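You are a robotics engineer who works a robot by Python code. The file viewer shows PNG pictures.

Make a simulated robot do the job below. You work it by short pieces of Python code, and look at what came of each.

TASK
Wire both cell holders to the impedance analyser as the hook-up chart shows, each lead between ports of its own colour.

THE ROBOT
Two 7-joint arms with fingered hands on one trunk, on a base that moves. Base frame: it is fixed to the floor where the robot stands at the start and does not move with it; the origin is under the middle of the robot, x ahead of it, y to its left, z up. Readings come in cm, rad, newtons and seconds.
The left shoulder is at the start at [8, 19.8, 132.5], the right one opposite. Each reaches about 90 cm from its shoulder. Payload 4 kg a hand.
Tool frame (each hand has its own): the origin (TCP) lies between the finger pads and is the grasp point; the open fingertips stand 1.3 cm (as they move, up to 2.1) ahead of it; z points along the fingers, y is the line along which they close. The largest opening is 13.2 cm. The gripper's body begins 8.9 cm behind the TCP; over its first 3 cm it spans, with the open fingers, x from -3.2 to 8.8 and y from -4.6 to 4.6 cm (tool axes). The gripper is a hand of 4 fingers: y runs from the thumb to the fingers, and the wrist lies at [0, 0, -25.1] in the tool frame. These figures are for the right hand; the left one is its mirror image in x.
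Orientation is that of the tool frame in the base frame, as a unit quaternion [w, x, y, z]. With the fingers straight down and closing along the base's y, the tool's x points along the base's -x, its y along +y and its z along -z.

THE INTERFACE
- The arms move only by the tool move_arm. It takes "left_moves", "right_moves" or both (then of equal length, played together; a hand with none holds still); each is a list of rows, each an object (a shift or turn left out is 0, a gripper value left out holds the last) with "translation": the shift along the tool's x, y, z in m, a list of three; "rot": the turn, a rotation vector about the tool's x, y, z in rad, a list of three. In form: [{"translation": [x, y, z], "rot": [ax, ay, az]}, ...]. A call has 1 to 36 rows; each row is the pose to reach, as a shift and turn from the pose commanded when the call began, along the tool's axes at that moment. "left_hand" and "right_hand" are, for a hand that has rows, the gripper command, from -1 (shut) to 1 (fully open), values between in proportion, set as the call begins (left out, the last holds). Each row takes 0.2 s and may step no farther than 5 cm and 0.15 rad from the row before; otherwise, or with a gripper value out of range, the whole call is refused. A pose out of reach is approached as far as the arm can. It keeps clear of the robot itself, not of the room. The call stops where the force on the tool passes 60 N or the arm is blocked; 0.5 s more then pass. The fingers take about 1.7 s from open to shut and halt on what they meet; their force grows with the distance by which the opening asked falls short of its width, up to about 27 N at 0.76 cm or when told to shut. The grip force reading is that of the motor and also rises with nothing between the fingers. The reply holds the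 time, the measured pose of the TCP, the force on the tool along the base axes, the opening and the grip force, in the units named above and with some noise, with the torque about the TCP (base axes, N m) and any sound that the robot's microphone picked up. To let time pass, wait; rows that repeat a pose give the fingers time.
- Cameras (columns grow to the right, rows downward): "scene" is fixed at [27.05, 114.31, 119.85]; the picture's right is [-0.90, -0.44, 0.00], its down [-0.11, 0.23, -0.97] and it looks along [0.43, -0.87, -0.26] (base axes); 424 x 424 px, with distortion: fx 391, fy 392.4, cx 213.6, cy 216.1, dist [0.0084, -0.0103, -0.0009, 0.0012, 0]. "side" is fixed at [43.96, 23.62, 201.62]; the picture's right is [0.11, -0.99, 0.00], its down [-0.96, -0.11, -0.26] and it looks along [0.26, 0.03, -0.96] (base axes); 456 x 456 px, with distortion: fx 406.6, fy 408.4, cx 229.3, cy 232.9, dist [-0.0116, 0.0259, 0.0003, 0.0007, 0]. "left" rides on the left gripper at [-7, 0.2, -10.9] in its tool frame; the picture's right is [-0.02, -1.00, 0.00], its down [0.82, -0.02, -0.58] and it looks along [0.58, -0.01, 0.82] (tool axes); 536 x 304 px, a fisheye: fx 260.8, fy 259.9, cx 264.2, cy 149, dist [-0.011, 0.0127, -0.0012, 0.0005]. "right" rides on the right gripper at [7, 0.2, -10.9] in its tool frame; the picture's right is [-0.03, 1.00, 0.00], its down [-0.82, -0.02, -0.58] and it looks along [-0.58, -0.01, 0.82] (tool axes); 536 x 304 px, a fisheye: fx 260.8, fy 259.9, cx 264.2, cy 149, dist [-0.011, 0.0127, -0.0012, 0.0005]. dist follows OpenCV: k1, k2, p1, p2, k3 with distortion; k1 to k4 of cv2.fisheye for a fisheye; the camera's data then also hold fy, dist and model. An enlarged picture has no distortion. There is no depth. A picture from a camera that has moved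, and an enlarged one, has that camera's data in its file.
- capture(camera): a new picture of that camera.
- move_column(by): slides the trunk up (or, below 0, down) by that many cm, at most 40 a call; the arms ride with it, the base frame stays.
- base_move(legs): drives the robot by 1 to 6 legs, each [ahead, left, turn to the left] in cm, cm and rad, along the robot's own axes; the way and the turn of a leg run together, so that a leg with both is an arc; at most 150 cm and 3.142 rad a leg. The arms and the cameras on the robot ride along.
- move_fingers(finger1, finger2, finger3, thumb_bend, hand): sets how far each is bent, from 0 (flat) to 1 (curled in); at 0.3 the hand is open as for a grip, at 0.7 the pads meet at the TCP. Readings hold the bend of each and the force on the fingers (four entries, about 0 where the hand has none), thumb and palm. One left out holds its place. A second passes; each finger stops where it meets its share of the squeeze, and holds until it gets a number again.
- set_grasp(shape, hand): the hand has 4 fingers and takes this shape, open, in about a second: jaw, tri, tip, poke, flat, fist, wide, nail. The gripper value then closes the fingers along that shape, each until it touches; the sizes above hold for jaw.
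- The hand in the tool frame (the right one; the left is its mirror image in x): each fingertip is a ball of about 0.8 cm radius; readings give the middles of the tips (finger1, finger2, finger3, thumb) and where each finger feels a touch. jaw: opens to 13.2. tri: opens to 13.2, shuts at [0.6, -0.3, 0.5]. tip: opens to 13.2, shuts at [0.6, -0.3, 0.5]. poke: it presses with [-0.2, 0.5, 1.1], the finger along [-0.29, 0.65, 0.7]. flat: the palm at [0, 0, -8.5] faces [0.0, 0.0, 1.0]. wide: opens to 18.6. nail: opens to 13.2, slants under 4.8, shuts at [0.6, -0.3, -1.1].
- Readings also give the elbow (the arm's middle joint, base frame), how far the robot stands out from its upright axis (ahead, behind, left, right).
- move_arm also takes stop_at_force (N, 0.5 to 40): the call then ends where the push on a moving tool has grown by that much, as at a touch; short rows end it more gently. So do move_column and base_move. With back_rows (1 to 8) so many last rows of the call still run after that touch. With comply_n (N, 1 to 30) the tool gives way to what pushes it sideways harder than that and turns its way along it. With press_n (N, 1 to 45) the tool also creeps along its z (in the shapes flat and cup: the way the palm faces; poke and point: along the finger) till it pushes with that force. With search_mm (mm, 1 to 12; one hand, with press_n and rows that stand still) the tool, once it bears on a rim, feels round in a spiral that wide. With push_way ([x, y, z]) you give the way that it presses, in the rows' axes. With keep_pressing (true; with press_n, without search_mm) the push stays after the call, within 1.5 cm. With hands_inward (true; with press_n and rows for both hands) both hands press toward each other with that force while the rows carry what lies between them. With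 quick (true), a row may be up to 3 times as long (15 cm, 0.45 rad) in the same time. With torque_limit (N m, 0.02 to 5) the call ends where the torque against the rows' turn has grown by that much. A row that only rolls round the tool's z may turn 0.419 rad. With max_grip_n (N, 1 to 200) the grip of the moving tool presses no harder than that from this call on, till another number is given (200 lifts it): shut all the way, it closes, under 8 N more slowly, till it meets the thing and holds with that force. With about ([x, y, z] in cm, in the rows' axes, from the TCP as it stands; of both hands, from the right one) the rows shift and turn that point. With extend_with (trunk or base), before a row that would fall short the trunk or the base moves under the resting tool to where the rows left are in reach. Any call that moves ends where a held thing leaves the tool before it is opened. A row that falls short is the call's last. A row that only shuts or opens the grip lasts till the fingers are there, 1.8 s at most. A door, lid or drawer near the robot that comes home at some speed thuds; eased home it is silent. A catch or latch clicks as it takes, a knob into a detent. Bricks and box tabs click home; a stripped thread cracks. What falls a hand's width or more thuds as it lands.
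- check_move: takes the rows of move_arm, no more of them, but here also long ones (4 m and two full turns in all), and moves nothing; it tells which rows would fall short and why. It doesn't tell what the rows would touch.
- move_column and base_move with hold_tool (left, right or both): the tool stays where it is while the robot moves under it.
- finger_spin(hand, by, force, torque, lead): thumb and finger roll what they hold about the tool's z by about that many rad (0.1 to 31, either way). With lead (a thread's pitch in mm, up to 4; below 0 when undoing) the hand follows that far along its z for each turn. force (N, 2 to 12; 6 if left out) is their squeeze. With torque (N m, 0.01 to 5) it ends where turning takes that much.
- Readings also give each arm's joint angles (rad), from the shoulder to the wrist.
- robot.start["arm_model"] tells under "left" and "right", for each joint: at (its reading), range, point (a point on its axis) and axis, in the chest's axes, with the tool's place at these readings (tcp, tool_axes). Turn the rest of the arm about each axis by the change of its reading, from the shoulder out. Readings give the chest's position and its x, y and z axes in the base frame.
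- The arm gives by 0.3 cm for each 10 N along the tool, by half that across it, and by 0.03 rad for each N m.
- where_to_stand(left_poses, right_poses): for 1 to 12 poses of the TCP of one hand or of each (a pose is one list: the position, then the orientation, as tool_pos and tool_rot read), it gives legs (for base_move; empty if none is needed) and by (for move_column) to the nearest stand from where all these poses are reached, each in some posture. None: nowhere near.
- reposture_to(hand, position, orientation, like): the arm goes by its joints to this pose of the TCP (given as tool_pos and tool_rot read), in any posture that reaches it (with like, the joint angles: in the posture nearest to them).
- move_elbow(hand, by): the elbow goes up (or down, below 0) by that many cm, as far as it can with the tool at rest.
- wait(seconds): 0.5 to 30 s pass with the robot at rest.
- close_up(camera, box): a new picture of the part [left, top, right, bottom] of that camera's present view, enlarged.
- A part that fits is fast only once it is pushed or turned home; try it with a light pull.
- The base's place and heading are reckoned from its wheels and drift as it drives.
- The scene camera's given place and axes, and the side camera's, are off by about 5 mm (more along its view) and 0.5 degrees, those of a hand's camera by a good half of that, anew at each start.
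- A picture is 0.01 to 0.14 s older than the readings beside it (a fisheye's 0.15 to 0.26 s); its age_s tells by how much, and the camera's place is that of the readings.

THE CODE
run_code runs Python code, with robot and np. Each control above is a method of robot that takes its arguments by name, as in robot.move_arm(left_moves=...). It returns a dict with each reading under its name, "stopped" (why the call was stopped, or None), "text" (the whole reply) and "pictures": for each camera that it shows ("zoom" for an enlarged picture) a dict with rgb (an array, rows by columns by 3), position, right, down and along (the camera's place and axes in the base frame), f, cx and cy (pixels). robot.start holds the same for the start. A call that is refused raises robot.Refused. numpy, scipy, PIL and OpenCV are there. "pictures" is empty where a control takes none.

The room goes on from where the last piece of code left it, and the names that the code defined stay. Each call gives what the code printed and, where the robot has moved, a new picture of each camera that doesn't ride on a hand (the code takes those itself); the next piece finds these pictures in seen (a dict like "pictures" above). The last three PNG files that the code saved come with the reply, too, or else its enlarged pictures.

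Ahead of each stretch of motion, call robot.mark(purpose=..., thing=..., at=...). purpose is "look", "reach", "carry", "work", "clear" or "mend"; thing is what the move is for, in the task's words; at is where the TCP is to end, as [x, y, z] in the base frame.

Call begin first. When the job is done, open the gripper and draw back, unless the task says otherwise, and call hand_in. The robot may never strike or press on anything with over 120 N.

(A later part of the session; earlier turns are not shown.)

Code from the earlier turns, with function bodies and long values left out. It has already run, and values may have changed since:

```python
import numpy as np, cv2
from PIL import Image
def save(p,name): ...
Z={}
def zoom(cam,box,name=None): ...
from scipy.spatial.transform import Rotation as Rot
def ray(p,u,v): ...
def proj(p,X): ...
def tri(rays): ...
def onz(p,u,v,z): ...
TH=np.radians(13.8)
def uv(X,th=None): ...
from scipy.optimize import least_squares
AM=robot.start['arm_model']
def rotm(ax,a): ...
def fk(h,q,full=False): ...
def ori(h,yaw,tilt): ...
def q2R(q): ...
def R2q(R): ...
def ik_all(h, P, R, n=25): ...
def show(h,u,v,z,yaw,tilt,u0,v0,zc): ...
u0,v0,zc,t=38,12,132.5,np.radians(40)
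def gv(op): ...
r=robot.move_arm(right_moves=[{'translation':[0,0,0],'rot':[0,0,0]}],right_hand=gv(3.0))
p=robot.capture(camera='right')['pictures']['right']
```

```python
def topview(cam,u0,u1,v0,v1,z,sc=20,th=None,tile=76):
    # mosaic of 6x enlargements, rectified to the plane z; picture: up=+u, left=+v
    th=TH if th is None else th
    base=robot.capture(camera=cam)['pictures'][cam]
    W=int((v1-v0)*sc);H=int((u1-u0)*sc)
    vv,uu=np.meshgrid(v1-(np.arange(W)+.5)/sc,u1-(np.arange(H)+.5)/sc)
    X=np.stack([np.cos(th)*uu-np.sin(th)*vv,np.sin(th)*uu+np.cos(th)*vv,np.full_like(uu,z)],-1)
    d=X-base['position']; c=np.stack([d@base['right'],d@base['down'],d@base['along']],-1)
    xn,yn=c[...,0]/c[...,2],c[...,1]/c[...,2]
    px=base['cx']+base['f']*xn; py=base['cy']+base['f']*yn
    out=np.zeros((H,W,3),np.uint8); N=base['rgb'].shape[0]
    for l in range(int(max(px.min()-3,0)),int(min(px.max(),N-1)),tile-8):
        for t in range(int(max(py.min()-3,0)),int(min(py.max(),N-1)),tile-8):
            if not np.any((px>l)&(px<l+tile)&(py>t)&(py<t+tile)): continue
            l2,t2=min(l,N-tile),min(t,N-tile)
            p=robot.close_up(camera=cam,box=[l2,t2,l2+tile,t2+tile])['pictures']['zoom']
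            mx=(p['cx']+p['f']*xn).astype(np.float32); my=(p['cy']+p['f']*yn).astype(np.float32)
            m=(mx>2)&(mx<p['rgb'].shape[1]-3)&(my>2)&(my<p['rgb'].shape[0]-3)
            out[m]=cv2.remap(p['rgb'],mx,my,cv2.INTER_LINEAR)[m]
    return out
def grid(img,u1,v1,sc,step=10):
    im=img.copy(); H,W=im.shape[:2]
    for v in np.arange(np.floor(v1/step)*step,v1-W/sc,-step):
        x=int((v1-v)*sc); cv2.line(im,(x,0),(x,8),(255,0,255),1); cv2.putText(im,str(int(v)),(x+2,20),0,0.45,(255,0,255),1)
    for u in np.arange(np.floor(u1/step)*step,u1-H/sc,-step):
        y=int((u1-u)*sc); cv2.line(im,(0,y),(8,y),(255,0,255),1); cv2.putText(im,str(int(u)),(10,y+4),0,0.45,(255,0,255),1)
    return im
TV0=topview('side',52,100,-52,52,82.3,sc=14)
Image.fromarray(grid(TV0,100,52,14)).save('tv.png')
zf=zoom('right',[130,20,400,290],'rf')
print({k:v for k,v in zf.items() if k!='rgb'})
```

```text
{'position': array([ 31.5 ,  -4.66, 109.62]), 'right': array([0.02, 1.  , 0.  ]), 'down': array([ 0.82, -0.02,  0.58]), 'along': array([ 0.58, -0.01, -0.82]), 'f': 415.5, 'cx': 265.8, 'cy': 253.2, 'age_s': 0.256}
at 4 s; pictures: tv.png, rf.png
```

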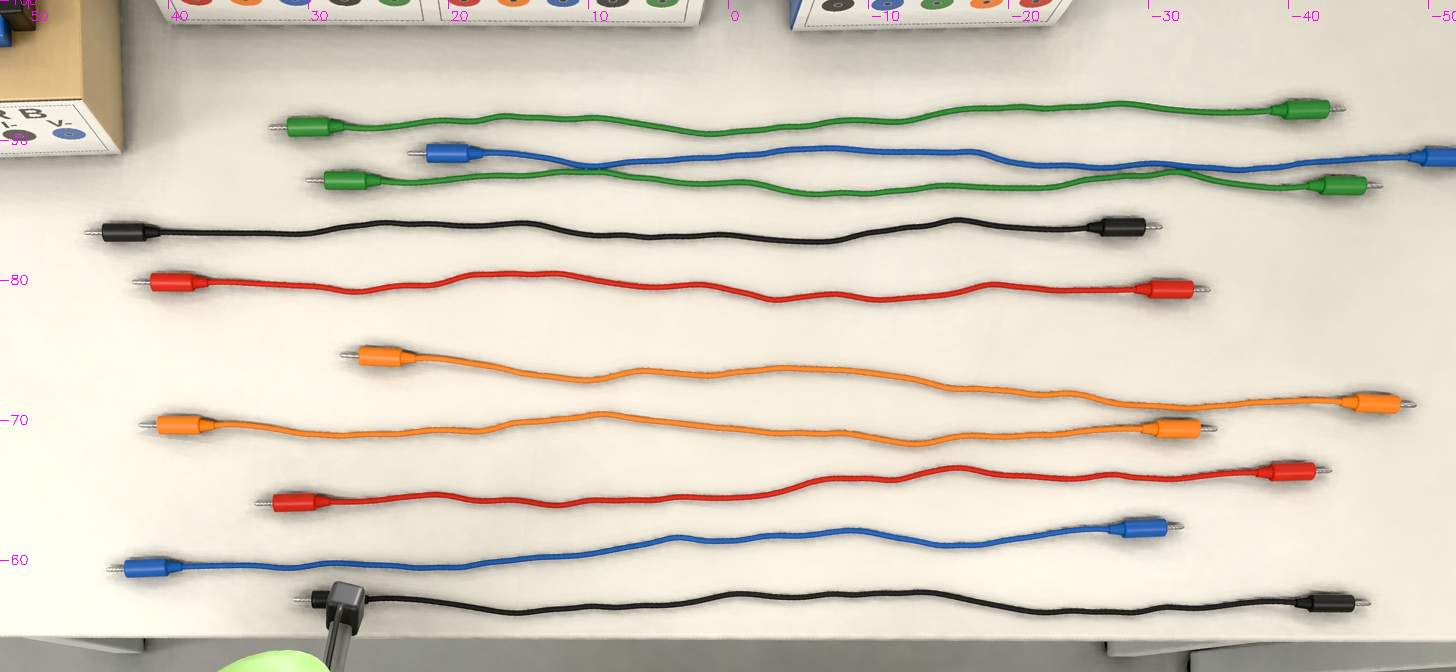

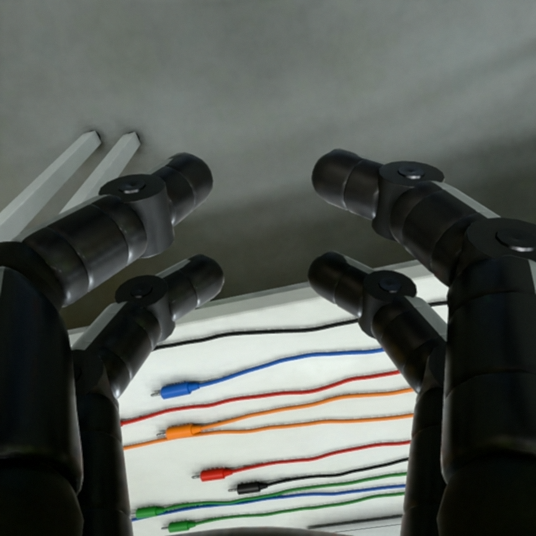

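```python
def projv(p,X):
    d=X-p['position']; c=np.stack([d@p['right'],d@p['down'],d@p['along']],-1)
    return p['cx']+p['f']*c[...,0]/c[...,2], p['cy']+p['f']*c[...,1]/c[...,2]
def rect(p,O,ea,eb,a0,a1,b0,b1,sc):
    aa,bb=np.meshgrid(a0+(np.arange(int((a1-a0)*sc))+.5)/sc,b0+(np.arange(int((b1-b0)*sc))+.5)/sc)
    X=np.array(O)+aa[...,None]*np.array(ea)+bb[...,None]*np.array(eb)
    mx,my=projv(p,X); return cv2.remap(p['rgb'],mx.astype(np.float32),my.astype(np.float32),cv2.INTER_LINEAR)
Pr=np.array(r['right_tool_pos']); Rr=q2R(r['right_tool_rot'])
ims=[]
for x in (1.8,-1.8):
    im=rect(zf,Pr+x*Rr[:,0],Rr[:,1],Rr[:,2],-7,7,-8,2,50)
    im=np.clip(255*(im/255.)**0.55,0,255).astype(np.uint8)
    for k in range(0,15): cv2.line(im,(k*50,0),(k*50,500),(255,0,255),1)
    for k in range(0,11): cv2.line(im,(0,k*50),(700,k*50),(255,0,255),1)
    for s in (-2.3,2.2): cv2.circle(im,(int((s+7)*50),425),40,(0,255,0),1)
    ims.append(im)
Image.fromarray(np.hstack(ims)).save('fing.png')
```

```text
at 4 s; pictures: fing.png
```

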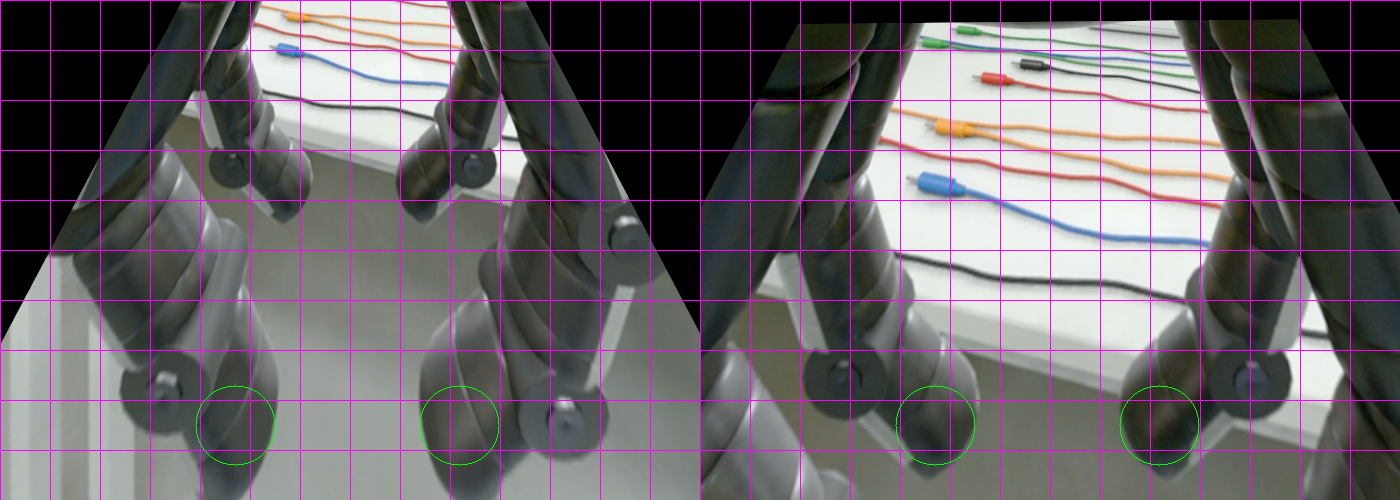

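```python
def oriv(h,yaw):
    # hand upright, plug pointing along yaw, camera behind the plug
    n=np.array([np.cos(yaw),np.sin(yaw),0]); z=np.array([0,0,-1.]); x=-n if h=='right' else n
    return np.array([x,np.cross(z,x),z]).T
def margin(h,P,R,n=13):
    m=AM[h]; lo,hi=np.array(m['range']).T; b=-1 if h=='left' else 1; best=-1;bq=None
    for q in ik_all(h,P,R,n):
        if np.sign(q[5])!=b: continue
        mg=np.minimum(q-lo,hi-q); mg[2]+=0.3; mg[5]*=2
        if mg.min()>best: best=mg.min();bq=q
    return best,bq
for zc in (135,130,125):
  for zt in (83,88,96):
    print(zc,zt,[ (d,round(margin('right',np.array([8+d,-19.8,zt-zc]),oriv('right',0))[0],2)) for d in (12,16,20,24,28,32,36,48,52,56,58,60,62)])
for h in ('left','right'):
  for yaw in (0,np.pi/2 if h=='left' else -np.pi/2):
    for az in (-1.0,-0.5,0,0.5,1.0):
      s=1 if h=='left' else -1
      print(h,round(yaw,2),az,*margin(h,np.array([8+45*np.cos(az),s*19.8+45*np.sin(az),88-132.5]),oriv(h,yaw)))
```

```text
135 83 [(12, np.float64(0.28)), (16, np.float64(0.36)), (20, np.float64(0.5)), (24, np.float64(0.59)), (28, np.float64(0.63)), (32, np.float64(0.65)), (36, np.float64(0.65)), (48, np.float64(0.49)), (52, np.float64(0.41)), (56, np.float64(0.31)), (58, np.float64(0.23)), (60, -1), (62, -1)]
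135 88 [(12, np.float64(0.23)), (16, np.float64(0.3)), (20, np.float64(0.43)), (24, np.float64(0.49)), (28, np.float64(0.6)), (32, np.float64(0.64)), (36, np.float64(0.71)), (48, np.float64(0.66)), (52, np.float64(0.56)), (56, np.float64(0.45)), (58, np.float64(0.38)), (60, np.float64(0.28)), (62, -1)]
135 96 [(12, np.float64(0.04)), (16, np.float64(-0.19)), (20, np.float64(-0.06)), (24, np.float64(0.19)), (28, np.float64(0.23)), (32, np.float64(0.41)), (36, np.float64(0.48)), (48, np.float64(0.67)), (52, np.float64(0.66)), (56, np.float64(0.69)), (58, np.float64(0.61)), (60, np.float64(0.51)), (62, np.float64(0.4))]
130 83 [(12, np.float64(0.23)), (16, np.float64(0.3)), (20, np.float64(0.43)), (24, np.float64(0.49)), (28, np.float64(0.6)), (32, np.float64(0.64)), (36, np.float64(0.71)), (48, np.float64(0.66)), (52, np.float64(0.56)), (56, np.float64(0.45)), (58, np.float64(0.38)), (60, np.float64(0.28)), (62, -1)]
130 88 [(12, np.float64(0.16)), (16, np.float64(0.21)), (20, np.float64(0.24)), (24, np.float64(0.28)), (28, np.float64(0.34)), (32, np.float64(0.48)), (36, np.float64(0.64)), (48, np.float64(0.68)), (52, np.float64(0.7)), (56, np.float64(0.6)), (58, np.float64(0.52)), (60, np.float64(0.43)), (62, np.float64(0.3))]
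130 96 [(12, -1), (16, -1), (20, -1), (24, -1), (28, np.float64(-0.03)), (32, np.float64(0.05)), (36, np.float64(0.28)), (48, np.float64(0.52)), (52, np.float64(0.59)), (56, np.float64(0.67)), (58, np.float64(0.68)), (60, np.float64(0.65)), (62, np.float64(0.53))]
125 83 [(12, np.float64(0.16)), (16, np.float64(0.21)), (20, np.float64(0.24)), (24, np.float64(0.28)), (28, np.float64(0.34)), (32, np.float64(0.48)), (36, np.float64(0.64)), (48, np.float64(0.68)), (52, np.float64(0.7)), (56, np.float64(0.6)), (58, np.float64(0.52)), (60, np.float64(0.43)), (62, np.float64(0.3))]
125 88 [(12, -1), (16, -1), (20, np.float64(-0.04)), (24, np.float64(0.07)), (28, np.float64(0.15)), (32, np.float64(0.3)), (36, np.float64(0.38)), (48, np.float64(0.69)), (52, np.float64(0.65)), (56, np.float64(0.68)), (58, np.float64(0.66)), (60, np.float64(0.57)), (62, np.float64(0.45))]
125 96 [(12, -1), (16, -1), (20, -1), (24, -1), (28, -1), (32, -1), (36, -1), (48, np.float64(0.34)), (52, np.float64(0.37)), (56, np.float64(0.43)), (58, np.float64(0.55)), (60, np.float64(0.57)), (62, np.float64(0.65))]
left 0 -1.0 0.8721364664303357 [-1.   -0.05  0.95  0.94  0.87 -2.34  0.29]
left 0 -0.5 0.9001430659844571 [-0.5  -0.04  0.95  0.94  0.87 -2.34 -0.21]
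left 0 0 0.8957665821441594 [ 0.   -0.04  0.95  0.93  0.87 -2.34 -0.71]
left 0 0.5 0.8937125232425123 [ 0.5  -0.04  0.95  0.93  0.87 -2.34 -1.21]
left 0 1.0 0.8692148006819227 [ 1.   -0.04  0.95  0.93  0.87 -2.34 -1.7 ]
left 1.57 -1.0 0.8721364664303357 [-1.   -0.05  0.95  0.94  0.87 -2.34  1.86]
left 1.57 -0.5 0.9001430659844571 [-0.5  -0.04  0.95  0.94  0.87 -2.34  1.36]
left 1.57 0 0.8957665821441594 [ 0.   -0.04  0.95  0.93  0.87 -2.34  0.86]
left 1.57 0.5 0.8937125232425123 [ 0.5  -0.04  0.95  0.93  0.87 -2.34  0.37]
left 1.57 1.0 0.8692148006819227 [ 1.   -0.04  0.95  0.93  0.87 -2.34 -0.13]
right 0 -1.0 0.6640336652919725 [ 1.    0.1   0.6   1.24  2.13  2.53 -0.43]
right 0 -0.5 0.6660946568908077 [0.5  0.1  0.6  1.24 2.13 2.53 0.07]
right 0 0 0.6666992583552362 [-0.    0.1   0.6   1.23  2.13  2.53  0.56]
right 0 0.5 0.6656824947154458 [-0.5   0.1   0.6   1.23  2.13  2.53  1.06]
right 0 1.0 0.6632925278417368 [-1.    0.1   0.6   1.24  2.13  2.53  1.56]
right -1.57 -1.0 0.6640336652919725 [1.   0.1  0.6  1.24 2.13 2.53 1.14]
right -1.57 -0.5 0.6660946568908086 [0.5  0.1  0.6  1.24 2.13 2.53 1.64]
right -1.57 0 0.6666992583552362 [-0.    0.1   0.6   1.23  2.13  2.53  2.13]
right -1.57 0.5 0.43462647987046843 [-0.5   0.19  0.43  1.37  2.07  2.61  2.57]
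right -1.57 1.0 0.2069965982569526 [-1.   -0.16  1.48  0.3   2.49  1.98 -2.79]
at 4 s; pictures: none, as the robot has not moved
```

```python
print('B top',uv(tri([ray(Z['sB'],358,274),ray(Z['cB'],327,72)])[0]),uv(tri([ray(Z['sB'],52,317),ray(Z['cB'],146,217)])[0]))
print('B bot',uv(tri([ray(Z['sB'],403,321),ray(Z['cB'],338,228)])[0]))
print('B clamp',uv(tri([ray(Z['sB'],289,193),ray(Z['cB'],233,35)])[0]))
print('An top',uv(tri([ray(Z['an'],408,219),ray(Z['cAn'],267,117)])[0]))
print('A top',uv(tri([ray(Z['sA'],104,311),ray(Z['cAn'],300,106)])[0]),uv(tri([ray(Z['sA'],424,268),ray(Z['cAn'],366,65)])[0]))
def xy(u,v,z,th=None):
    th=TH if th is None else th
    return np.array([np.cos(th)*u-np.sin(th)*v,np.sin(th)*u+np.cos(th)*v,z])
def leg_to(r,x,y,hd):
    x0,y0,h0=r['robot x, y, heading']; d=hd-h0
    w=Rot.from_euler('z',-(h0+d/2)).apply([x-x0,y-y0,0])/np.sinc(d/2/np.pi)
    return [float(w[0]),float(w[1]),float(d)]
g=xy(42,8,0); leg=leg_to(r,g[0],g[1],TH); print(leg)
robot.mark(purpose='reach',thing='first green lead',at=[float(a) for a in xy(80.5,3,98.8)])
r=robot.base_move(legs=[leg]); print(r['text'])
for h in ('left','right'): save(robot.capture(camera=h)['pictures'][h],h+'.png')
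```

```text
B top [88.42 42.87 92.77] [87.86 61.49 92.99]
B bot [88.53 42.96 82.23]
B clamp [92.83 45.8  95.94]
An top [98.22  1.47 93.35]
A top [97.03 -4.69 92.64] [ 97.34 -23.5   92.47]
[40.8836695196452, 13.18481704596817, 0.24085543677521748]
t: 7.4
left_tool_pos: [69.38, 60.41, 98.67]
left_tool_rot: [-0.001, -0.117, 0.993, 0.0]
left_contact_force: [0.0, -0.7, -0.1]
left_ft_torque: [0.02, -0.01, -0.01]
left_opening: 13.2
left_gripper_force: 0.1
left_shape: jaw
left_bend: [0.3, 0.3, 0.3, 0.3]
left_finger forces: [0.0, 0.1, 0.0, 0.1, 0.0, 0.0]
left_fingertips: [[-1.8, 7.37, 0.45], [1.87, 7.4, 0.56], [1.84, -7.34, 0.51], [-1.83, -7.43, 0.4]]
left_joint angles: [0.454, -0.641, 1.663, 1.014, 1.218, -2.779, 2.335]
left_elbow: [46.92, 42.01, 113.67]
right_tool_pos: [77.57, 21.11, 98.63]
right_tool_rot: [-0.001, -0.115, 0.993, -0.001]
right_contact_force: [0.5, 0.6, 0.2]
right_ft_torque: [0.01, 0.04, 0.0]
right_opening: 2.92
right_gripper_force: 0.0
right_shape: tip
right_bend: [0.61, 0.61, 0.61, 0.61]
right_finger forces: [0.0, 0.0, 0.0, 0.0, 0.1, 0.0]
right_fingertips: [[1.85, 2.21, 0.52], [-1.77, 2.18, 0.6], [-1.8, -2.26, 0.48], [1.79, -2.33, 0.5]]
right_joint angles: [-0.454, -0.689, 1.642, 1.107, 1.845, 2.862, 0.728]
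right_elbow: [55.28, 2.82, 112.77]
trunk travel left (down, up): [-73.4, 10.6]
robot x, y, heading: [39.09, 16.94, 0.233]
stands out: [49.1, 27.5, 43.5, 31.9]
chest position: [39.1, 17.15, 132.54]
chest axes: [[0.973, 0.2309, -0.0017], [-0.2309, 0.973, -0.0007], [0.0015, 0.001, 1.0]]
at 7 s; pictures: scene, side, left.png, right.png
```

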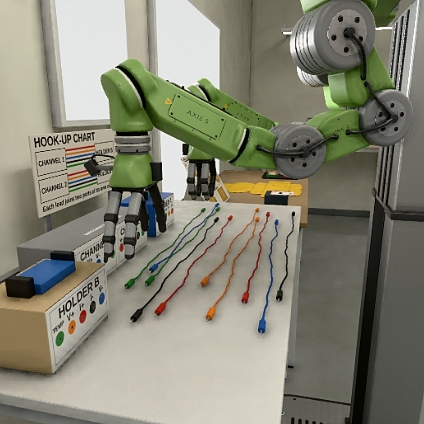

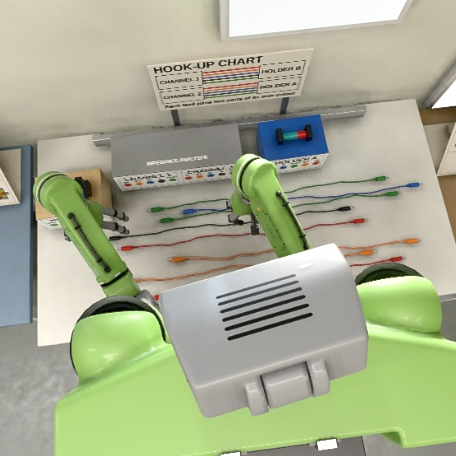

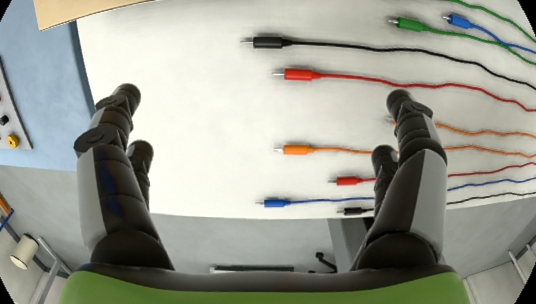

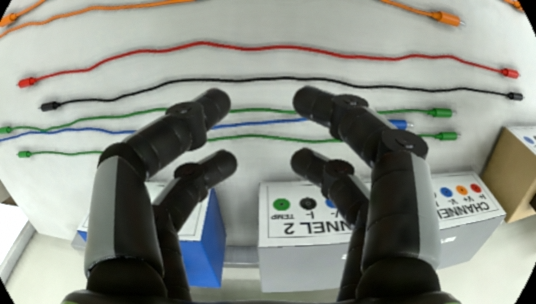

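```python
def zoomat(cam,X,half,name=None,base=None):
    # enlarged picture round the 3D point X; half = half width in px of the plain picture
    b=base or robot.capture(camera=cam)['pictures'][cam]
    u,v=proj(b,X); H,W=b['rgb'].shape[:2]
    l=int(np.clip(u-half,0,W-2*half)); t=int(np.clip(v-half,0,H-2*half))
    return zoom(cam,[l,t,l+2*half,t+2*half],name)
p1=zoom('left',[232,18,322,108],'lp1'); p2=zoom('right',[255,170,345,260],'rp1'); p3=zoom('right',[415,150,505,240],'rp2')
for p in (p1,p2,p3): print({k:(np.round(v,4).tolist() if k!='rgb' else v.shape) for k,v in p.items()})
```

```text
{'position': [76.09, 62.18, 109.6], 'right': [0.2556, -0.9667, -0.0001], 'down': [-0.7877, -0.2083, 0.5799], 'along': [-0.5607, -0.1481, -0.8147], 'f': 1326.5, 'cx': 193.7, 'cy': 747.2, 'age_s': 0.172, 'rgb': (536, 536, 3)}
{'position': [70.68, 19.64, 109.59], 'right': [-0.2064, 0.9785, -0.0004], 'down': [0.7994, 0.1688, 0.5766], 'along': [0.5643, 0.1187, -0.8169], 'f': 1368.5, 'cx': 58.9, 'cy': -110.9, 'age_s': 0.241, 'rgb': (536, 536, 3)}
{'position': [70.68, 19.64, 109.59], 'right': [-0.2064, 0.9785, -0.0004], 'down': [0.7994, 0.1688, 0.5766], 'along': [0.5643, 0.1187, -0.8169], 'f': 705.2, 'cx': -461.6, 'cy': 77.0, 'age_s': 0.241, 'rgb': (536, 536, 3)}
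at 7 s; pictures: lp1.png, rp1.png, rp2.png
```

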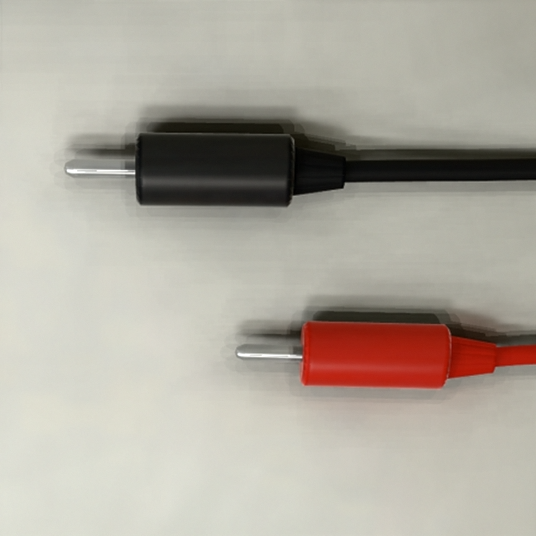

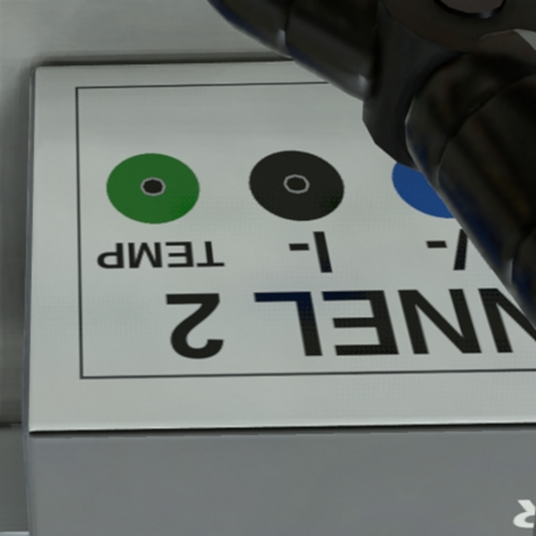

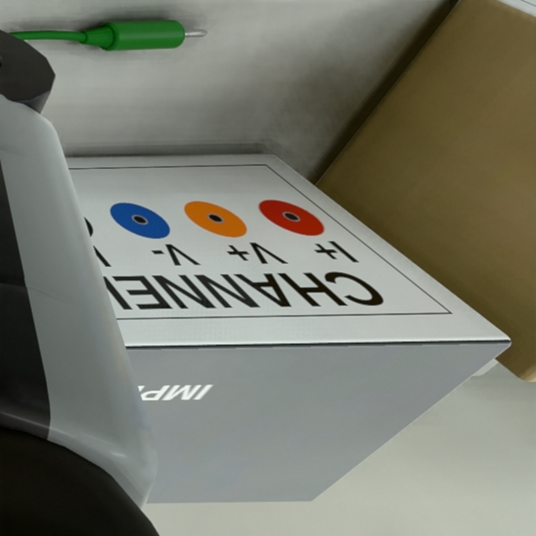

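```python
from scipy.ndimage import map_coordinates, gaussian_filter
from scipy.optimize import minimize
def P2(p,X):
    a,b=projv(p,np.asarray(X,float)); return np.stack([a,b],-1)
def prep(p):
    if '_f' not in p: p['_f']=gaussian_filter(p['rgb'].astype(np.float32),(0.8,0.8,0))
    return p['_f']
def edges(p,pts,nrm,k,pol=None):
    im=prep(p); s=np.arange(-k-1,k+1.01,0.5); tg=np.stack([-nrm[:,1],nrm[:,0]],-1)
    prof=0
    for t in (-1.5,0,1.5):
        q=pts[:,None,:]+s[None,:,None]*nrm[:,None,:]+t*tg[:,None,:]
        prof=prof+np.stack([map_coordinates(im[...,c],[q[...,1],q[...,0]],order=1,mode='nearest') for c in range(3)],-1)/3
    g=(prof[:,4:]-prof[:,:-4])/2; ss=s[2:-2]
    m=np.linalg.norm(g,axis=-1) if pol is None else np.maximum(g@np.array(pol,float)/np.linalg.norm(pol),0)
    i=np.argmax(m*(1-0.35*(ss/k)**2),1); i=np.clip(i,1,len(ss)-2); j=np.arange(len(pts))
    a,b,c=m[j,i-1],m[j,i],m[j,i+1]; den=a-2*b+c
    off=ss[i]+0.5*np.clip(np.where(den<-1e-6,0.5*(a-c)/np.minimum(den,-1e-6),0),-1,1)
    H,W=im.shape[:2]; ins=(pts[:,0]>3)&(pts[:,0]<W-4)&(pts[:,1]>3)&(pts[:,1]<H-4)
    return off,b*ins
def edgefit(p,model,x0,ks=(12,6,3,3),prior=None,pol=None,thr=4,scale=0.7):
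    x=np.array(x0,float)
    for k in ks:
        X,Xo,w=model(x); pts=P2(p,X); nrm=P2(p,Xo)-pts; nrm/=np.linalg.norm(nrm,axis=1,keepdims=True)
        off,st=edges(p,pts,nrm,k,pol); ok=(st>thr)*w; tgt=pts+off[:,None]*nrm
        def res(y):
            e=np.sum((P2(p,model(y)[0])-tgt)*nrm,1)*ok
            return e if prior is None else np.concatenate([e,prior(y)])
        x=least_squares(res,x,loss='cauchy',f_scale=max(scale,k/6),x_scale=0.05).x
    e=res(x)[:len(pts)]
    return x,dict(tgt=tgt,ok=ok,e=e,inl=float(np.mean((np.abs(e)<1.2)&(ok>0))),pts=P2(p,model(x)[0]))
UP=np.array([0,0,1.]); RD=1.1
def disc_pts(C,yaw,rad,N=72):
    t=np.array([-np.sin(yaw),np.cos(yaw),0]); a=np.arange(N)*2*np.pi/N; d=np.cos(a)[:,None]*t+np.sin(a)[:,None]*UP
    X=C+rad*d
    return X,X,np.ones(N),d
def true_normals(p,X,T,D):
    # point displaced along the picture's normal to the tangent T, on the side of D
    a=P2(p,X); t=P2(p,X+0.01*T)-a; n=np.stack([-t[:,1],t[:,0]],-1); s=np.sign(np.sum(n*(P2(p,X+0.01*D)-a),1))
    n=n*s[:,None]/np.linalg.norm(n,axis=1,keepdims=True)
    return X+0.01*(n[:,:1]*p['right']+n[:,1:]*p['down'])
COL={'red':(190,30,25),'orange':(230,125,20),'blue':(25,85,190),'green':(35,125,45),'black':(30,30,30)}
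def colscore(rgb,col):
    f=rgb.astype(np.float32); R_,G_,B_=f[...,0],f[...,1],f[...,2]; s=f.sum(-1)+30
    if col=='red': v=(R_-np.maximum(G_,B_))/s*3-np.maximum((G_-B_)/s-0.06,0)*9
    elif col=='orange': v=np.minimum((R_-G_)/s*4,(G_-B_)/s*4)
    elif col=='blue': v=np.minimum((B_-R_)/s*3,(B_-G_)/s*6)
    elif col=='green': v=(G_-np.maximum(R_,B_))/s*4
    else: v=(85-f.max(-1))/35-(f.max(-1)-f.min(-1))/40
    return np.clip(v,0,1)
def fit_disc(p,C0,yaw,col,coarse=1.2,rad=None,dprior=0.5):
    rad=RD if rad is None else rad
    C0=np.array(C0,float); t=np.array([-np.sin(yaw),np.cos(yaw),0]); nn=np.array([np.cos(yaw),np.sin(yaw),0])
    if coarse:
        sc=20; h=coarse+1.7; im=rect(p,C0,t,UP,-h,h,-h,h,sc); S_=colscore(im,col)
        g=(np.arange(64)-31.5)/sc; rr=np.hypot(*np.meshgrid(g,g)); K=((rr<rad)&(rr>0.35))*1.-((rr>rad+.05)&(rr<rad+.4))*1.
        M=cv2.matchTemplate(S_,K.astype(np.float32),cv2.TM_CCORR); j,i=np.unravel_index(M.argmax(),M.shape)
        C0=C0+t*((i+32)/sc-h)+UP*((j+32)/sc-h)
    def model(x):
        X,_,w,d=disc_pts(x,yaw,rad); return X,true_normals(p,X,np.cross(nn,d),d),w
    pol=np.array([200,200,200.])-np.array(COL[col])
    x,info=edgefit(p,model,C0,ks=(10,5,3),pol=pol,prior=lambda y:np.array([(y-C0)@nn/dprior]))
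    info['px']=P2(p,x); return x,info
def overlay(p,infos,name,pts=None):
    im=p['rgb'].copy()
    for inf in infos:
        for q,o,e in zip(inf['pts'],inf['ok'],inf['e']):
            cv2.circle(im,(int(round(q[0]*8)),int(round(q[1]*8))),8,(0,255,255) if o>0 and abs(e)<1.2 else (255,0,255),-1,cv2.LINE_AA,3)
    for q in (pts if pts is not None else []): cv2.drawMarker(im,(int(round(q[0])),int(round(q[1]))),(255,255,0),cv2.MARKER_CROSS,9,1)
    if name: Image.fromarray(im).save(name)
    return im
PORTS0={}
for box,cols,a,b in [('B','green orange red black blue',(71.19,78.29),(74.82,65.19)),('1','red orange blue black green',(85.9,59.0),(89.08,45.77)),('2','red orange blue black green',(90.06,41.2),(93.33,27.87)),('A','black blue green orange red',(95.91,16.1),(99.29,2.95))]:
    for i,c_ in enumerate(cols.split()): PORTS0[box,c_]=np.array([*(np.array(a)+(np.array(b)-np.array(a))*i/4),87.0])
infos=[]
for key,p in [(('2','green'),p2),(('2','black'),p2),(('1','red'),p3),(('1','orange'),p3),(('1','blue'),p3)]:
    x,inf=fit_disc(p,PORTS0[key],TH,key[1],coarse=1.6,dprior=5); print(key,uv(x),uv(PORTS0[key]),inf['inl']); infos.append(inf)
Image.fromarray(np.hstack([overlay(p2,infos[:2],None),overlay(p3,infos[2:],None)])).save('o.png')
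```

```text
('2', 'green') [97.91  3.62 87.11] [97.28  4.8  87.  ] 1.0
('2', 'black') [97.82  7.   87.21] [97.28  8.23 87.  ] 1.0
('1', 'red') [98.4  35.97 86.79] [97.49 36.81 87.  ] 1.0
('1', 'orange') [98.27 32.4  86.89] [97.48 33.41 87.  ] 1.0
('1', 'blue') [98.25 28.98 86.9 ] [97.46 30.   87.  ] 1.0
at 7 s; pictures: o.png
```

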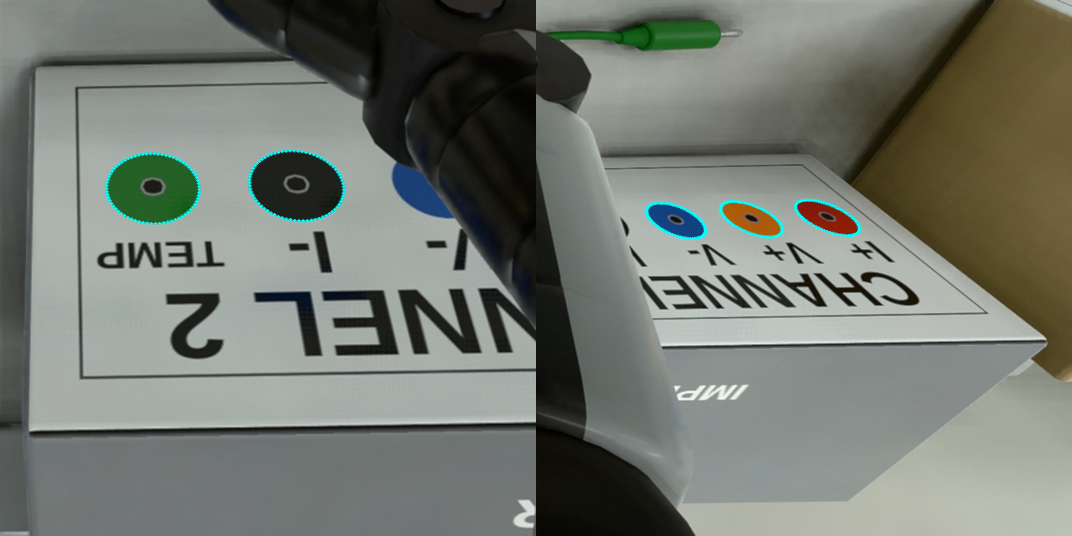

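```python
PL=dict(r=0.7,L=3.0,pin=1.4,pr=0.2)
def axis(yaw,pitch): return np.array([np.cos(yaw)*np.cos(pitch),np.sin(yaw)*np.cos(pitch),np.sin(pitch)])
def plug_contour(p,F,a,d=None,skip=None,rear=True,pin=True,front=True):
    d=d or PL; r,L,pl,pr=d['r'],d['L'],d['pin'],d['pr']; cam=p['position']
    w=cam-F; ax=w@a; wp=w-ax*a; dist=np.linalg.norm(wp); e1=wp/dist; e2=np.cross(a,e1)
    X=[];T=[];D=[];W=[];tag=[]
    def add(x,t,dd,ww,tg): X.append(x);T.append(t);D.append(dd);W.append(ww);tag.append(tg)
    for sg in (1,-1):
        n=(r/dist)*e1+sg*np.sqrt(1-(r/dist)**2)*e2
        for s in np.linspace(0.12,L-0.12,24): add(F-s*a+r*n,a,n,0. if (skip and skip[0]<s<skip[1]) else 1.,'side')
        n=(pr/dist)*e1+sg*e2
        for s in np.linspace(0.7,pl-0.25,6): add(F+s*a+pr*n,a,n,0.7*pin,'pin')
    f=1 if ax<0 else -1
    for ph in np.radians([-70,-62,-54,-46,-38,-30,-24,24,30,38,46,54,62,70]):
        n=f*np.cos(ph)*e1+np.sin(ph)*e2; add(F+(r-0.03)*n,np.cross(a,n),a+0.3*n,1.*front,'front')
    f=-1 if ax+L<0 else 1
    for ph in np.radians([-78,-72,-66,-60,-54,-48,48,54,60,66,72,78]):
        n=f*np.cos(ph)*e1+np.sin(ph)*e2; add(F-L*a+(r-0.03)*n,np.cross(a,n),-a+0.3*n,1.*rear,'rear')
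    C=F+(pl-pr)*a; v=(cam-C)/np.linalg.norm(cam-C); g=a-(a@v)*v; g/=np.linalg.norm(g); h=np.cross(v,g)
    for ph in np.radians(np.linspace(-70,70,9)):
        n=np.cos(ph)*g+np.sin(ph)*h; add(C+pr*n,np.cross(v,n),n,0.7*pin,'tip')
    X,T,D=map(np.array,(X,T,D)); return X,true_normals(p,X,T,D),np.array(W),tag
ZT=81.8
def coarse_plug(p,F0,yaw0,col,rng=1.6,yr=0.35):
    # template match in the plane of the plug's axis
    F0=np.array(F0,float); sc=16; best=(-1e9,)
    for yaw in yaw0+np.arange(-yr,yr+1e-6,0.05):
        a=axis(yaw,0); b=np.cross(UP,a); Cc=F0-1.5*axis(yaw0,0); ha,hb=rng+3,rng+1.5
        S_=colscore(rect(p,Cc,a,b,-ha,ha,-hb,hb,sc),col)
        aa,bb=np.meshgrid((np.arange(96)-47.5)/sc,(np.arange(48)-23.5)/sc)
        K=((abs(aa)<1.5)&(abs(bb)<0.7))*1.-((abs(aa)<2.1)&(abs(bb)>0.8)&(abs(bb)<1.2))*1.-((aa>1.6)&(aa<2.6)&(abs(bb)<0.8))*1.-((aa<-1.7)&(aa>-2.8)&(abs(bb)<0.8)&(abs(bb)>0.5))*1.
        M=cv2.matchTemplate(S_,K.astype(np.float32),cv2.TM_CCORR); j,i=np.unravel_index(M.argmax(),M.shape)
        if M.max()>best[0]: best=(M.max(),Cc+a*((i+48)/sc-ha+1.5)+b*((j+24)/sc-hb),yaw)
    return best[1],best[2]
def fit_table_plug(p,F0,yaw0,col,rng=1.6,zs=0.02,yr=0.35,skip=None):
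    F,yaw=coarse_plug(p,F0,yaw0,col,rng,yr) if rng else (np.array(F0,float),yaw0); z0=F[2]
    sc=p['f']/np.linalg.norm(F-p['position'])
    x,info=edgefit(p,lambda x:plug_contour(p,x[:3],axis(x[3],0),skip=skip)[:3],[*F,yaw],ks=(max(4,0.25*sc),max(3,0.12*sc),3,3),prior=lambda y:np.array([(y[2]-z0)/zs]))
    return x,info
infos=[]
for col,u,v in [('red',79.9,41.2),('black',83.4,44.7)]:
    x,inf=fit_table_plug(p1,xy(u,v,82.5),TH+np.pi/2,col); print(col,uv(x[:3]),np.degrees(x[3]-TH),inf['inl']); infos.append(inf)
    y,inf2=edgefit(p1,lambda y:plug_contour(p1,np.array([y[0],y[1],82.5]),axis(y[2],0),dict(r=y[3],L=y[4],pin=y[5],pr=y[6]))[:3],[x[0],x[1],x[3],0.7,3,1.4,0.2],ks=(4,3,3)); print(np.round(y,3).tolist(),inf2['inl'])
overlay(p1,infos,'o.png');
```

```text
red [79.03 39.61 80.96] 87.83775260075957 0.6105263157894737
[66.708, 57.198, 1.806, 1.863, 3.096, -0.671, 0.912] 0.35789473684210527
black [82.52 43.29 80.11] 90.06400642792153 0.7052631578947368
[70.289, 61.803, 1.822, 0.287, 3.031, 1.027, -0.357] 0.6842105263157895
at 7 s; pictures: o.png
```

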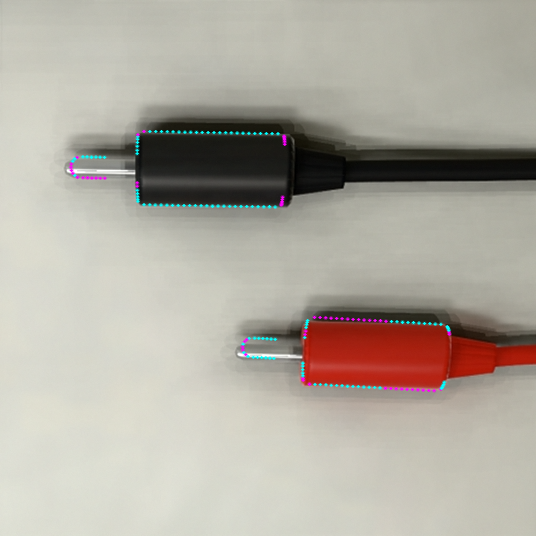

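```python
def edgefit(p,model,x0,ks=(12,6,3,3),prior=None,pol=None,thr=4,scale=0.7,feat=None):
    x=np.array(x0,float)
    for k in ks:
        X,Xo,w=model(x); pts=P2(p,X); nrm=P2(p,Xo)-pts; nrm/=np.linalg.norm(nrm,axis=1,keepdims=True)
        off,st=(feat or edges)(p,pts,nrm,k,pol); ok=(st>thr)*w; tgt=pts+off[:,None]*nrm
        err=lambda y: np.sum((P2(p,model(y)[0])-tgt)*nrm,1)
        for it in range(5):
            e=err(x); J=np.stack([(err(x+1e-4*np.eye(len(x))[i])-e)/1e-4 for i in range(len(x))],1)
            c_=max(scale,k/2/(1.5**it)); ww=ok/np.sqrt(1+(e/c_)**2)
            A=J*ww[:,None]; b=e*ww
            if prior is not None:
                e0=prior(x); J0=np.stack([(prior(x+1e-4*np.eye(len(x))[i])-e0)/1e-4 for i in range(len(x))],1)
                A=np.vstack([A,J0]); b=np.concatenate([b,e0])
            x=x-np.linalg.solve(A.T@A+1e-3*np.eye(len(x)),A.T@b)
    e=err(x)
    return x,dict(tgt=tgt,ok=ok,e=e,inl=round(float(np.mean(((np.abs(e)<1.2)&(ok>0))[w>0])),2),pts=P2(p,model(x)[0]),cov=np.linalg.inv(A.T@A+1e-3*np.eye(len(x))))
def plug_edges(col,tags):
    tags=np.array(tags); body=np.isin(tags,['side','front','rear'])
    def f(p,pts,nrm,k,pol):
        off,st=edges(p,pts,nrm,k,None)
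        if col!='black':
            c_=np.array(COL[col],float); c_-=c_.mean(); o2,s2=edges(p,pts,nrm,k,-c_); off=np.where(body,o2,off); st=np.where(body,s2*1.5,st)
        return off,st
    return f
def fit_table_plug(p,F0,yaw0,col,rng=1.6,zs=0.005,yr=0.35,skip=None,pin=True):
    F,yaw=coarse_plug(p,F0,yaw0,col,rng,yr) if rng else (np.array(F0,float),yaw0); z0=F[2]
    sc=p['f']/np.linalg.norm(F-p['position']); tags=plug_contour(p,F,axis(yaw,0))[3]
    return edgefit(p,lambda x:plug_contour(p,x[:3],axis(x[3],0),skip=skip,pin=pin)[:3],[*F,yaw],ks=(max(4,0.2*sc),max(3,0.1*sc),3,3),prior=lambda y:np.array([(y[2]-z0)/zs]),feat=plug_edges(col,tags))
PL.update(r=0.63,L=2.92,pin=1.3,pr=0.16)
infos=[]
for col,u,v in [('red',79.9,41.2),('black',83.4,44.7)]:
    x,inf=fit_table_plug(p1,xy(u,v,82.5),TH+np.pi/2,col); print(col,uv(x[:3]),np.degrees(x[3]-TH),inf['inl'])
    tags=plug_contour(p1,x[:3],axis(x[3],0))[3]
    y,inf2=edgefit(p1,lambda y:plug_contour(p1,np.array([y[0],y[1],82.5]),axis(y[2],0),dict(r=y[3],L=y[4],pin=y[5],pr=y[6]))[:3],[x[0],x[1],x[3],*PL.values()],ks=(4,3,3),feat=plug_edges(col,tags)); print(np.round(y,3).tolist(),inf2['inl']); infos.append(inf2)
Image.fromarray(cv2.resize(overlay(p1,infos,None)[100:420],None,fx=2,fy=2,interpolation=cv2.INTER_CUBIC)).save('o.png')
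```

```text
red [79.49 39.82 82.5 ] 89.5498253788394 0.83
[67.708, 57.621, 1.8, 0.636, 2.905, 1.402, 0.112] 0.89
black [83.03 43.21 82.5 ] 89.84712325324936 0.66
[70.314, 61.768, 1.816, 0.64, 2.935, 1.405, 0.103] 0.88
at 7 s; pictures: o.png
```

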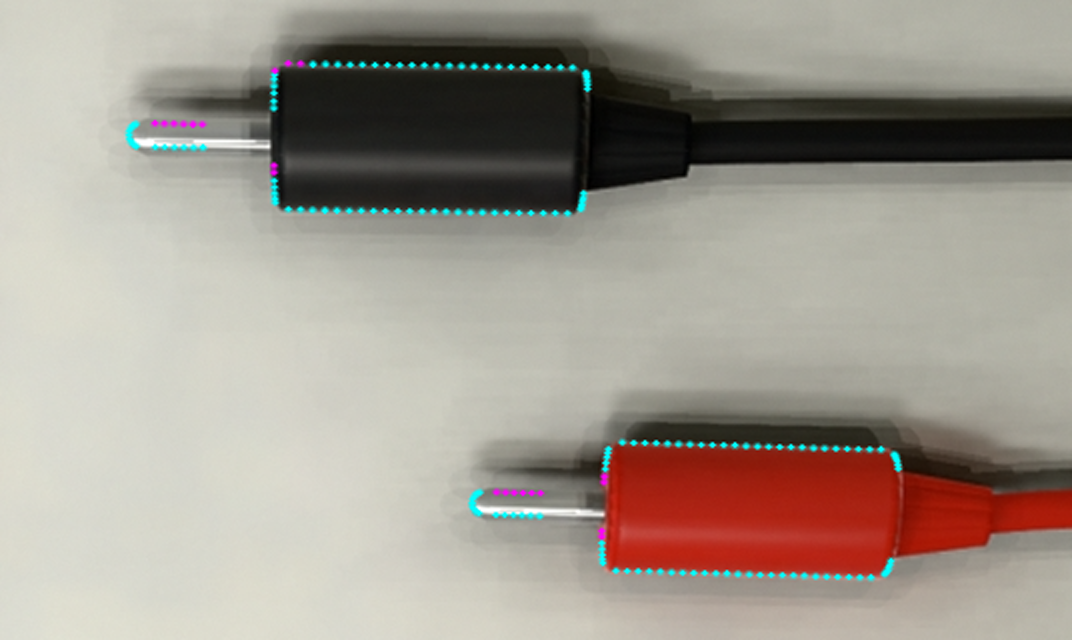

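```python
from scipy.interpolate import CubicSpline, BSpline
from scipy.spatial.transform import Slerp
PL.update(r=0.65,L=3.0,pin=1.4,pr=0.18)
ST={'r':r}
def pose(h): return np.array(ST['r'][h+'_tool_pos'],float), q2R(ST['r'][h+'_tool_rot'])
def curve(ctrl):
    ctrl=np.array(ctrl,float); k=min(len(ctrl)-1,2 if len(ctrl)!=4 else 3); n=len(ctrl)
    b=BSpline(np.r_[[0]*k,np.linspace(0,1,n-k+1),[1]*k],ctrl,k)(np.linspace(0,1,400))
    s=np.r_[0,np.cumsum(np.linalg.norm(np.diff(b,axis=0),axis=1))]; L=max(s[-1],1e-9)
    return (lambda f: np.array([np.interp(f*L,s,b[:,i]) for i in range(3)])),L
def ease(n,a=0.3):
    t=(np.arange(400)+.5)/400; v=np.minimum(1,np.minimum(t,1-t)/a); v=0.1+np.sin(v*np.pi/2)**2
    s=np.r_[0,np.cumsum(v)]; return np.interp(np.arange(1,n+1)/n,np.linspace(0,1,401),s/s[-1])
def plan(tg,n=None,vmax=4.2,wmax=0.14,nmin=3):
    # tg: hand -> dict(P, R, via=[control points], rs=(start,end of the turn as path fractions))
    for nn in ([n] if n else range(nmin,37)):
        out={}; good=True; ab={}
        for h,t in tg.items():
            P0,R0=pose(h); c,L=curve([P0,*t.get('via',[]),t['P']]); rv=Rot.from_matrix(R0.T@t.get('R',R0)).as_rotvec()
            r0,r1=t.get('rs',(0,1)); rows=[]; lp,lr=P0,0; ab[h]=[]
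            for f in ease(nn):
                P=c(f); g=float(np.clip((f-r0)/(r1-r0),0,1))
                if np.linalg.norm(P-lp)>vmax or abs(g-lr)*np.linalg.norm(rv)>wmax: good=False
                lp,lr=P,g; ab[h].append((P,R0@Rot.from_rotvec(rv*g).as_matrix()))
                rows.append({'translation':[float(a) for a in R0.T@(P-P0)/100],'rot':[float(a) for a in rv*g]})
            out[h+'_moves']=rows
        if good or n: break
    ST['plan']=ab
    return out
def brief(r,hs=('left','right')):
    print('t',r['t'],'stopped:',r['stopped'])
    for h in hs:
        P,R=pose(h); a=R[:,0]*(1 if h=='left' else -1)
        print(' ',h,'uvz',uv(P),'yaw %.1f'%np.degrees(np.arctan2(a[1],a[0])-TH),'zax',np.round(uv(R[:,2]),3)[:2].tolist(),'F',uv(r[h+'_contact_force']),'op',r[h+'_opening'],'grip',r[h+'_gripper_force'],r[h+'_finger forces'])
    known=('t:','left_','right_','trunk travel','robot x','stands out','chest ','left joints','right joints')
    for l in r['text'].split('\n'):
        if l.strip() and not l.startswith(known): print('  >>',l)
def run(rows,**kw):
    r=robot.move_arm(**rows,**kw); ST['r']=r; brief(r,[h for h in ('left','right') if h+'_moves' in rows]); return r
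def mark(purpose,thing,P): robot.mark(purpose=purpose,thing=thing,at=[round(float(a),1) for a in P])
SP=1.7; TIPZ=0.54
def grasp_pose(h,F,yaw,zc,s=None):
    a=axis(yaw,0); P=np.array(F,float)-a*((SP if s is None else s)+1.8); P[2]=zc+TIPZ
    return P,oriv(h,yaw)
Fl,Fr=xy(90.7,30.2,82.4),xy(92.2,-44.1,82.4)
Pl,Rl=grasp_pose('left',Fl,TH+np.pi/2,86.8); Pr,Rr=grasp_pose('right',Fr,TH-np.pi/2,86.8)
rows=plan({'left':dict(P=Pl,R=Rl,via=[Pl+[0,0,9]],rs=(0,0.95)),'right':dict(P=Pr,R=Rr,via=[Pr+xy(-2,4,8)],rs=(0,0.95))})
print(len(rows['left_moves'])); print(robot.check_move(**rows)['text'])
```

```text
17
every row is in reach
left fingertips at the last pose, as now bent (base frame): [[89.2, 47.4, 86.9], [88.4, 50.9, 86.9], [74.0, 47.4, 86.9], [74.8, 43.9, 86.9]]
right fingertips at the last pose, as now bent (base frame): [[100.9, -15.1, 86.9], [101.8, -18.6, 86.9], [97.5, -19.7, 86.9], [96.5, -16.2, 86.9]]
at 7 s; pictures: scene, side
```

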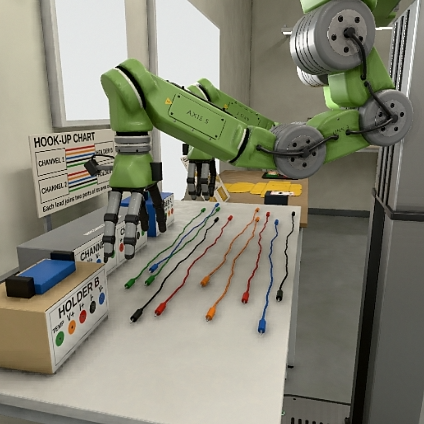

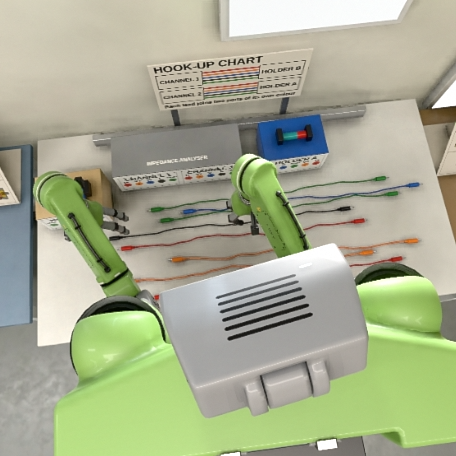

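```python
CAL=[]  # (camera, picture, tool pose) kept for calibration
def keep(cam,p,tag):
    p['cam']=cam; p['tag']=tag
    if cam in ('left','right'): p['tool']=pose(cam)
    CAL.append(p); return p
keep('left',p1,'redL,blackL'); keep('right',p2,'ch2'); keep('right',p3,'ch1')
keep('right',zoomat('right',xy(89,28,82.4),40),'greensL'); keep('left',zoomat('left',xy(87,26,82.4),40),'green2L')
mark('reach','plugs of the first green lead',Pl)
r=run(rows,left_hand=gv(2.5),right_hand=gv(2.5))
def lookplug(h,F,yaw,half=45):
    return keep(h,zoomat(h,np.array(F)-1.0*axis(yaw,0),half),'hover')
pl_=lookplug('left',Fl,TH+np.pi/2); pr_=lookplug('right',Fr,TH-np.pi/2)
xl,il=fit_table_plug(pl_,Fl,TH+np.pi/2,'green',zs=0.3); xr,ir=fit_table_plug(pr_,Fr,TH-np.pi/2,'green',zs=0.3)
print(uv(xl[:3]),np.degrees(xl[3]-TH),il['inl'],uv(xr[:3]),np.degrees(xr[3]-TH),ir['inl'])
Image.fromarray(np.hstack([overlay(pl_,[il],None),overlay(pr_,[ir],None)])).save('o.png')
print(r['left_fingertips'],r['right_fingertips'],r['left_joint angles'],r['right_joint angles'],r['chest position'])
```

```text
t 11.7 stopped: None
  left uvz [90.42 26.55 87.31] yaw 90.0 zax [-0.004, 0.005] F [-0.07 -0.29 -0.4 ] op 2.44 grip 0.0 [0.0, 0.1, 0.1, 0.0, 0.0, 0.0]
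  right uvz [ 92.16 -40.53  87.22] yaw -90.0 zax [-0.001, 0.004] F [-0.32  0.8  -1.  ] op 2.44 grip 0.0 [0.0, 0.0, 0.0, 0.0, 0.0, 0.0]
[90.56 30.46 81.85] 91.07453383343527 0.92 [ 91.69 -44.11  82.41] -89.08223496012187 0.87
[[-1.85, 2.01, 0.51], [1.79, 1.98, 0.45], [1.81, -1.93, 0.53], [-1.82, -1.97, 0.5]] [[1.72, 2.07, 0.48], [-1.83, 1.98, 0.49], [-1.81, -1.98, 0.43], [1.87, -1.9, 0.48]] [0.002, -0.283, 1.101, 1.042, 0.885, -2.37, 0.894] [0.578, 0.206, 0.885, 0.635, 2.405, 2.142, 1.815] [39.23, 16.88, 132.45]
at 12 s; pictures: scene, side, o.png
```

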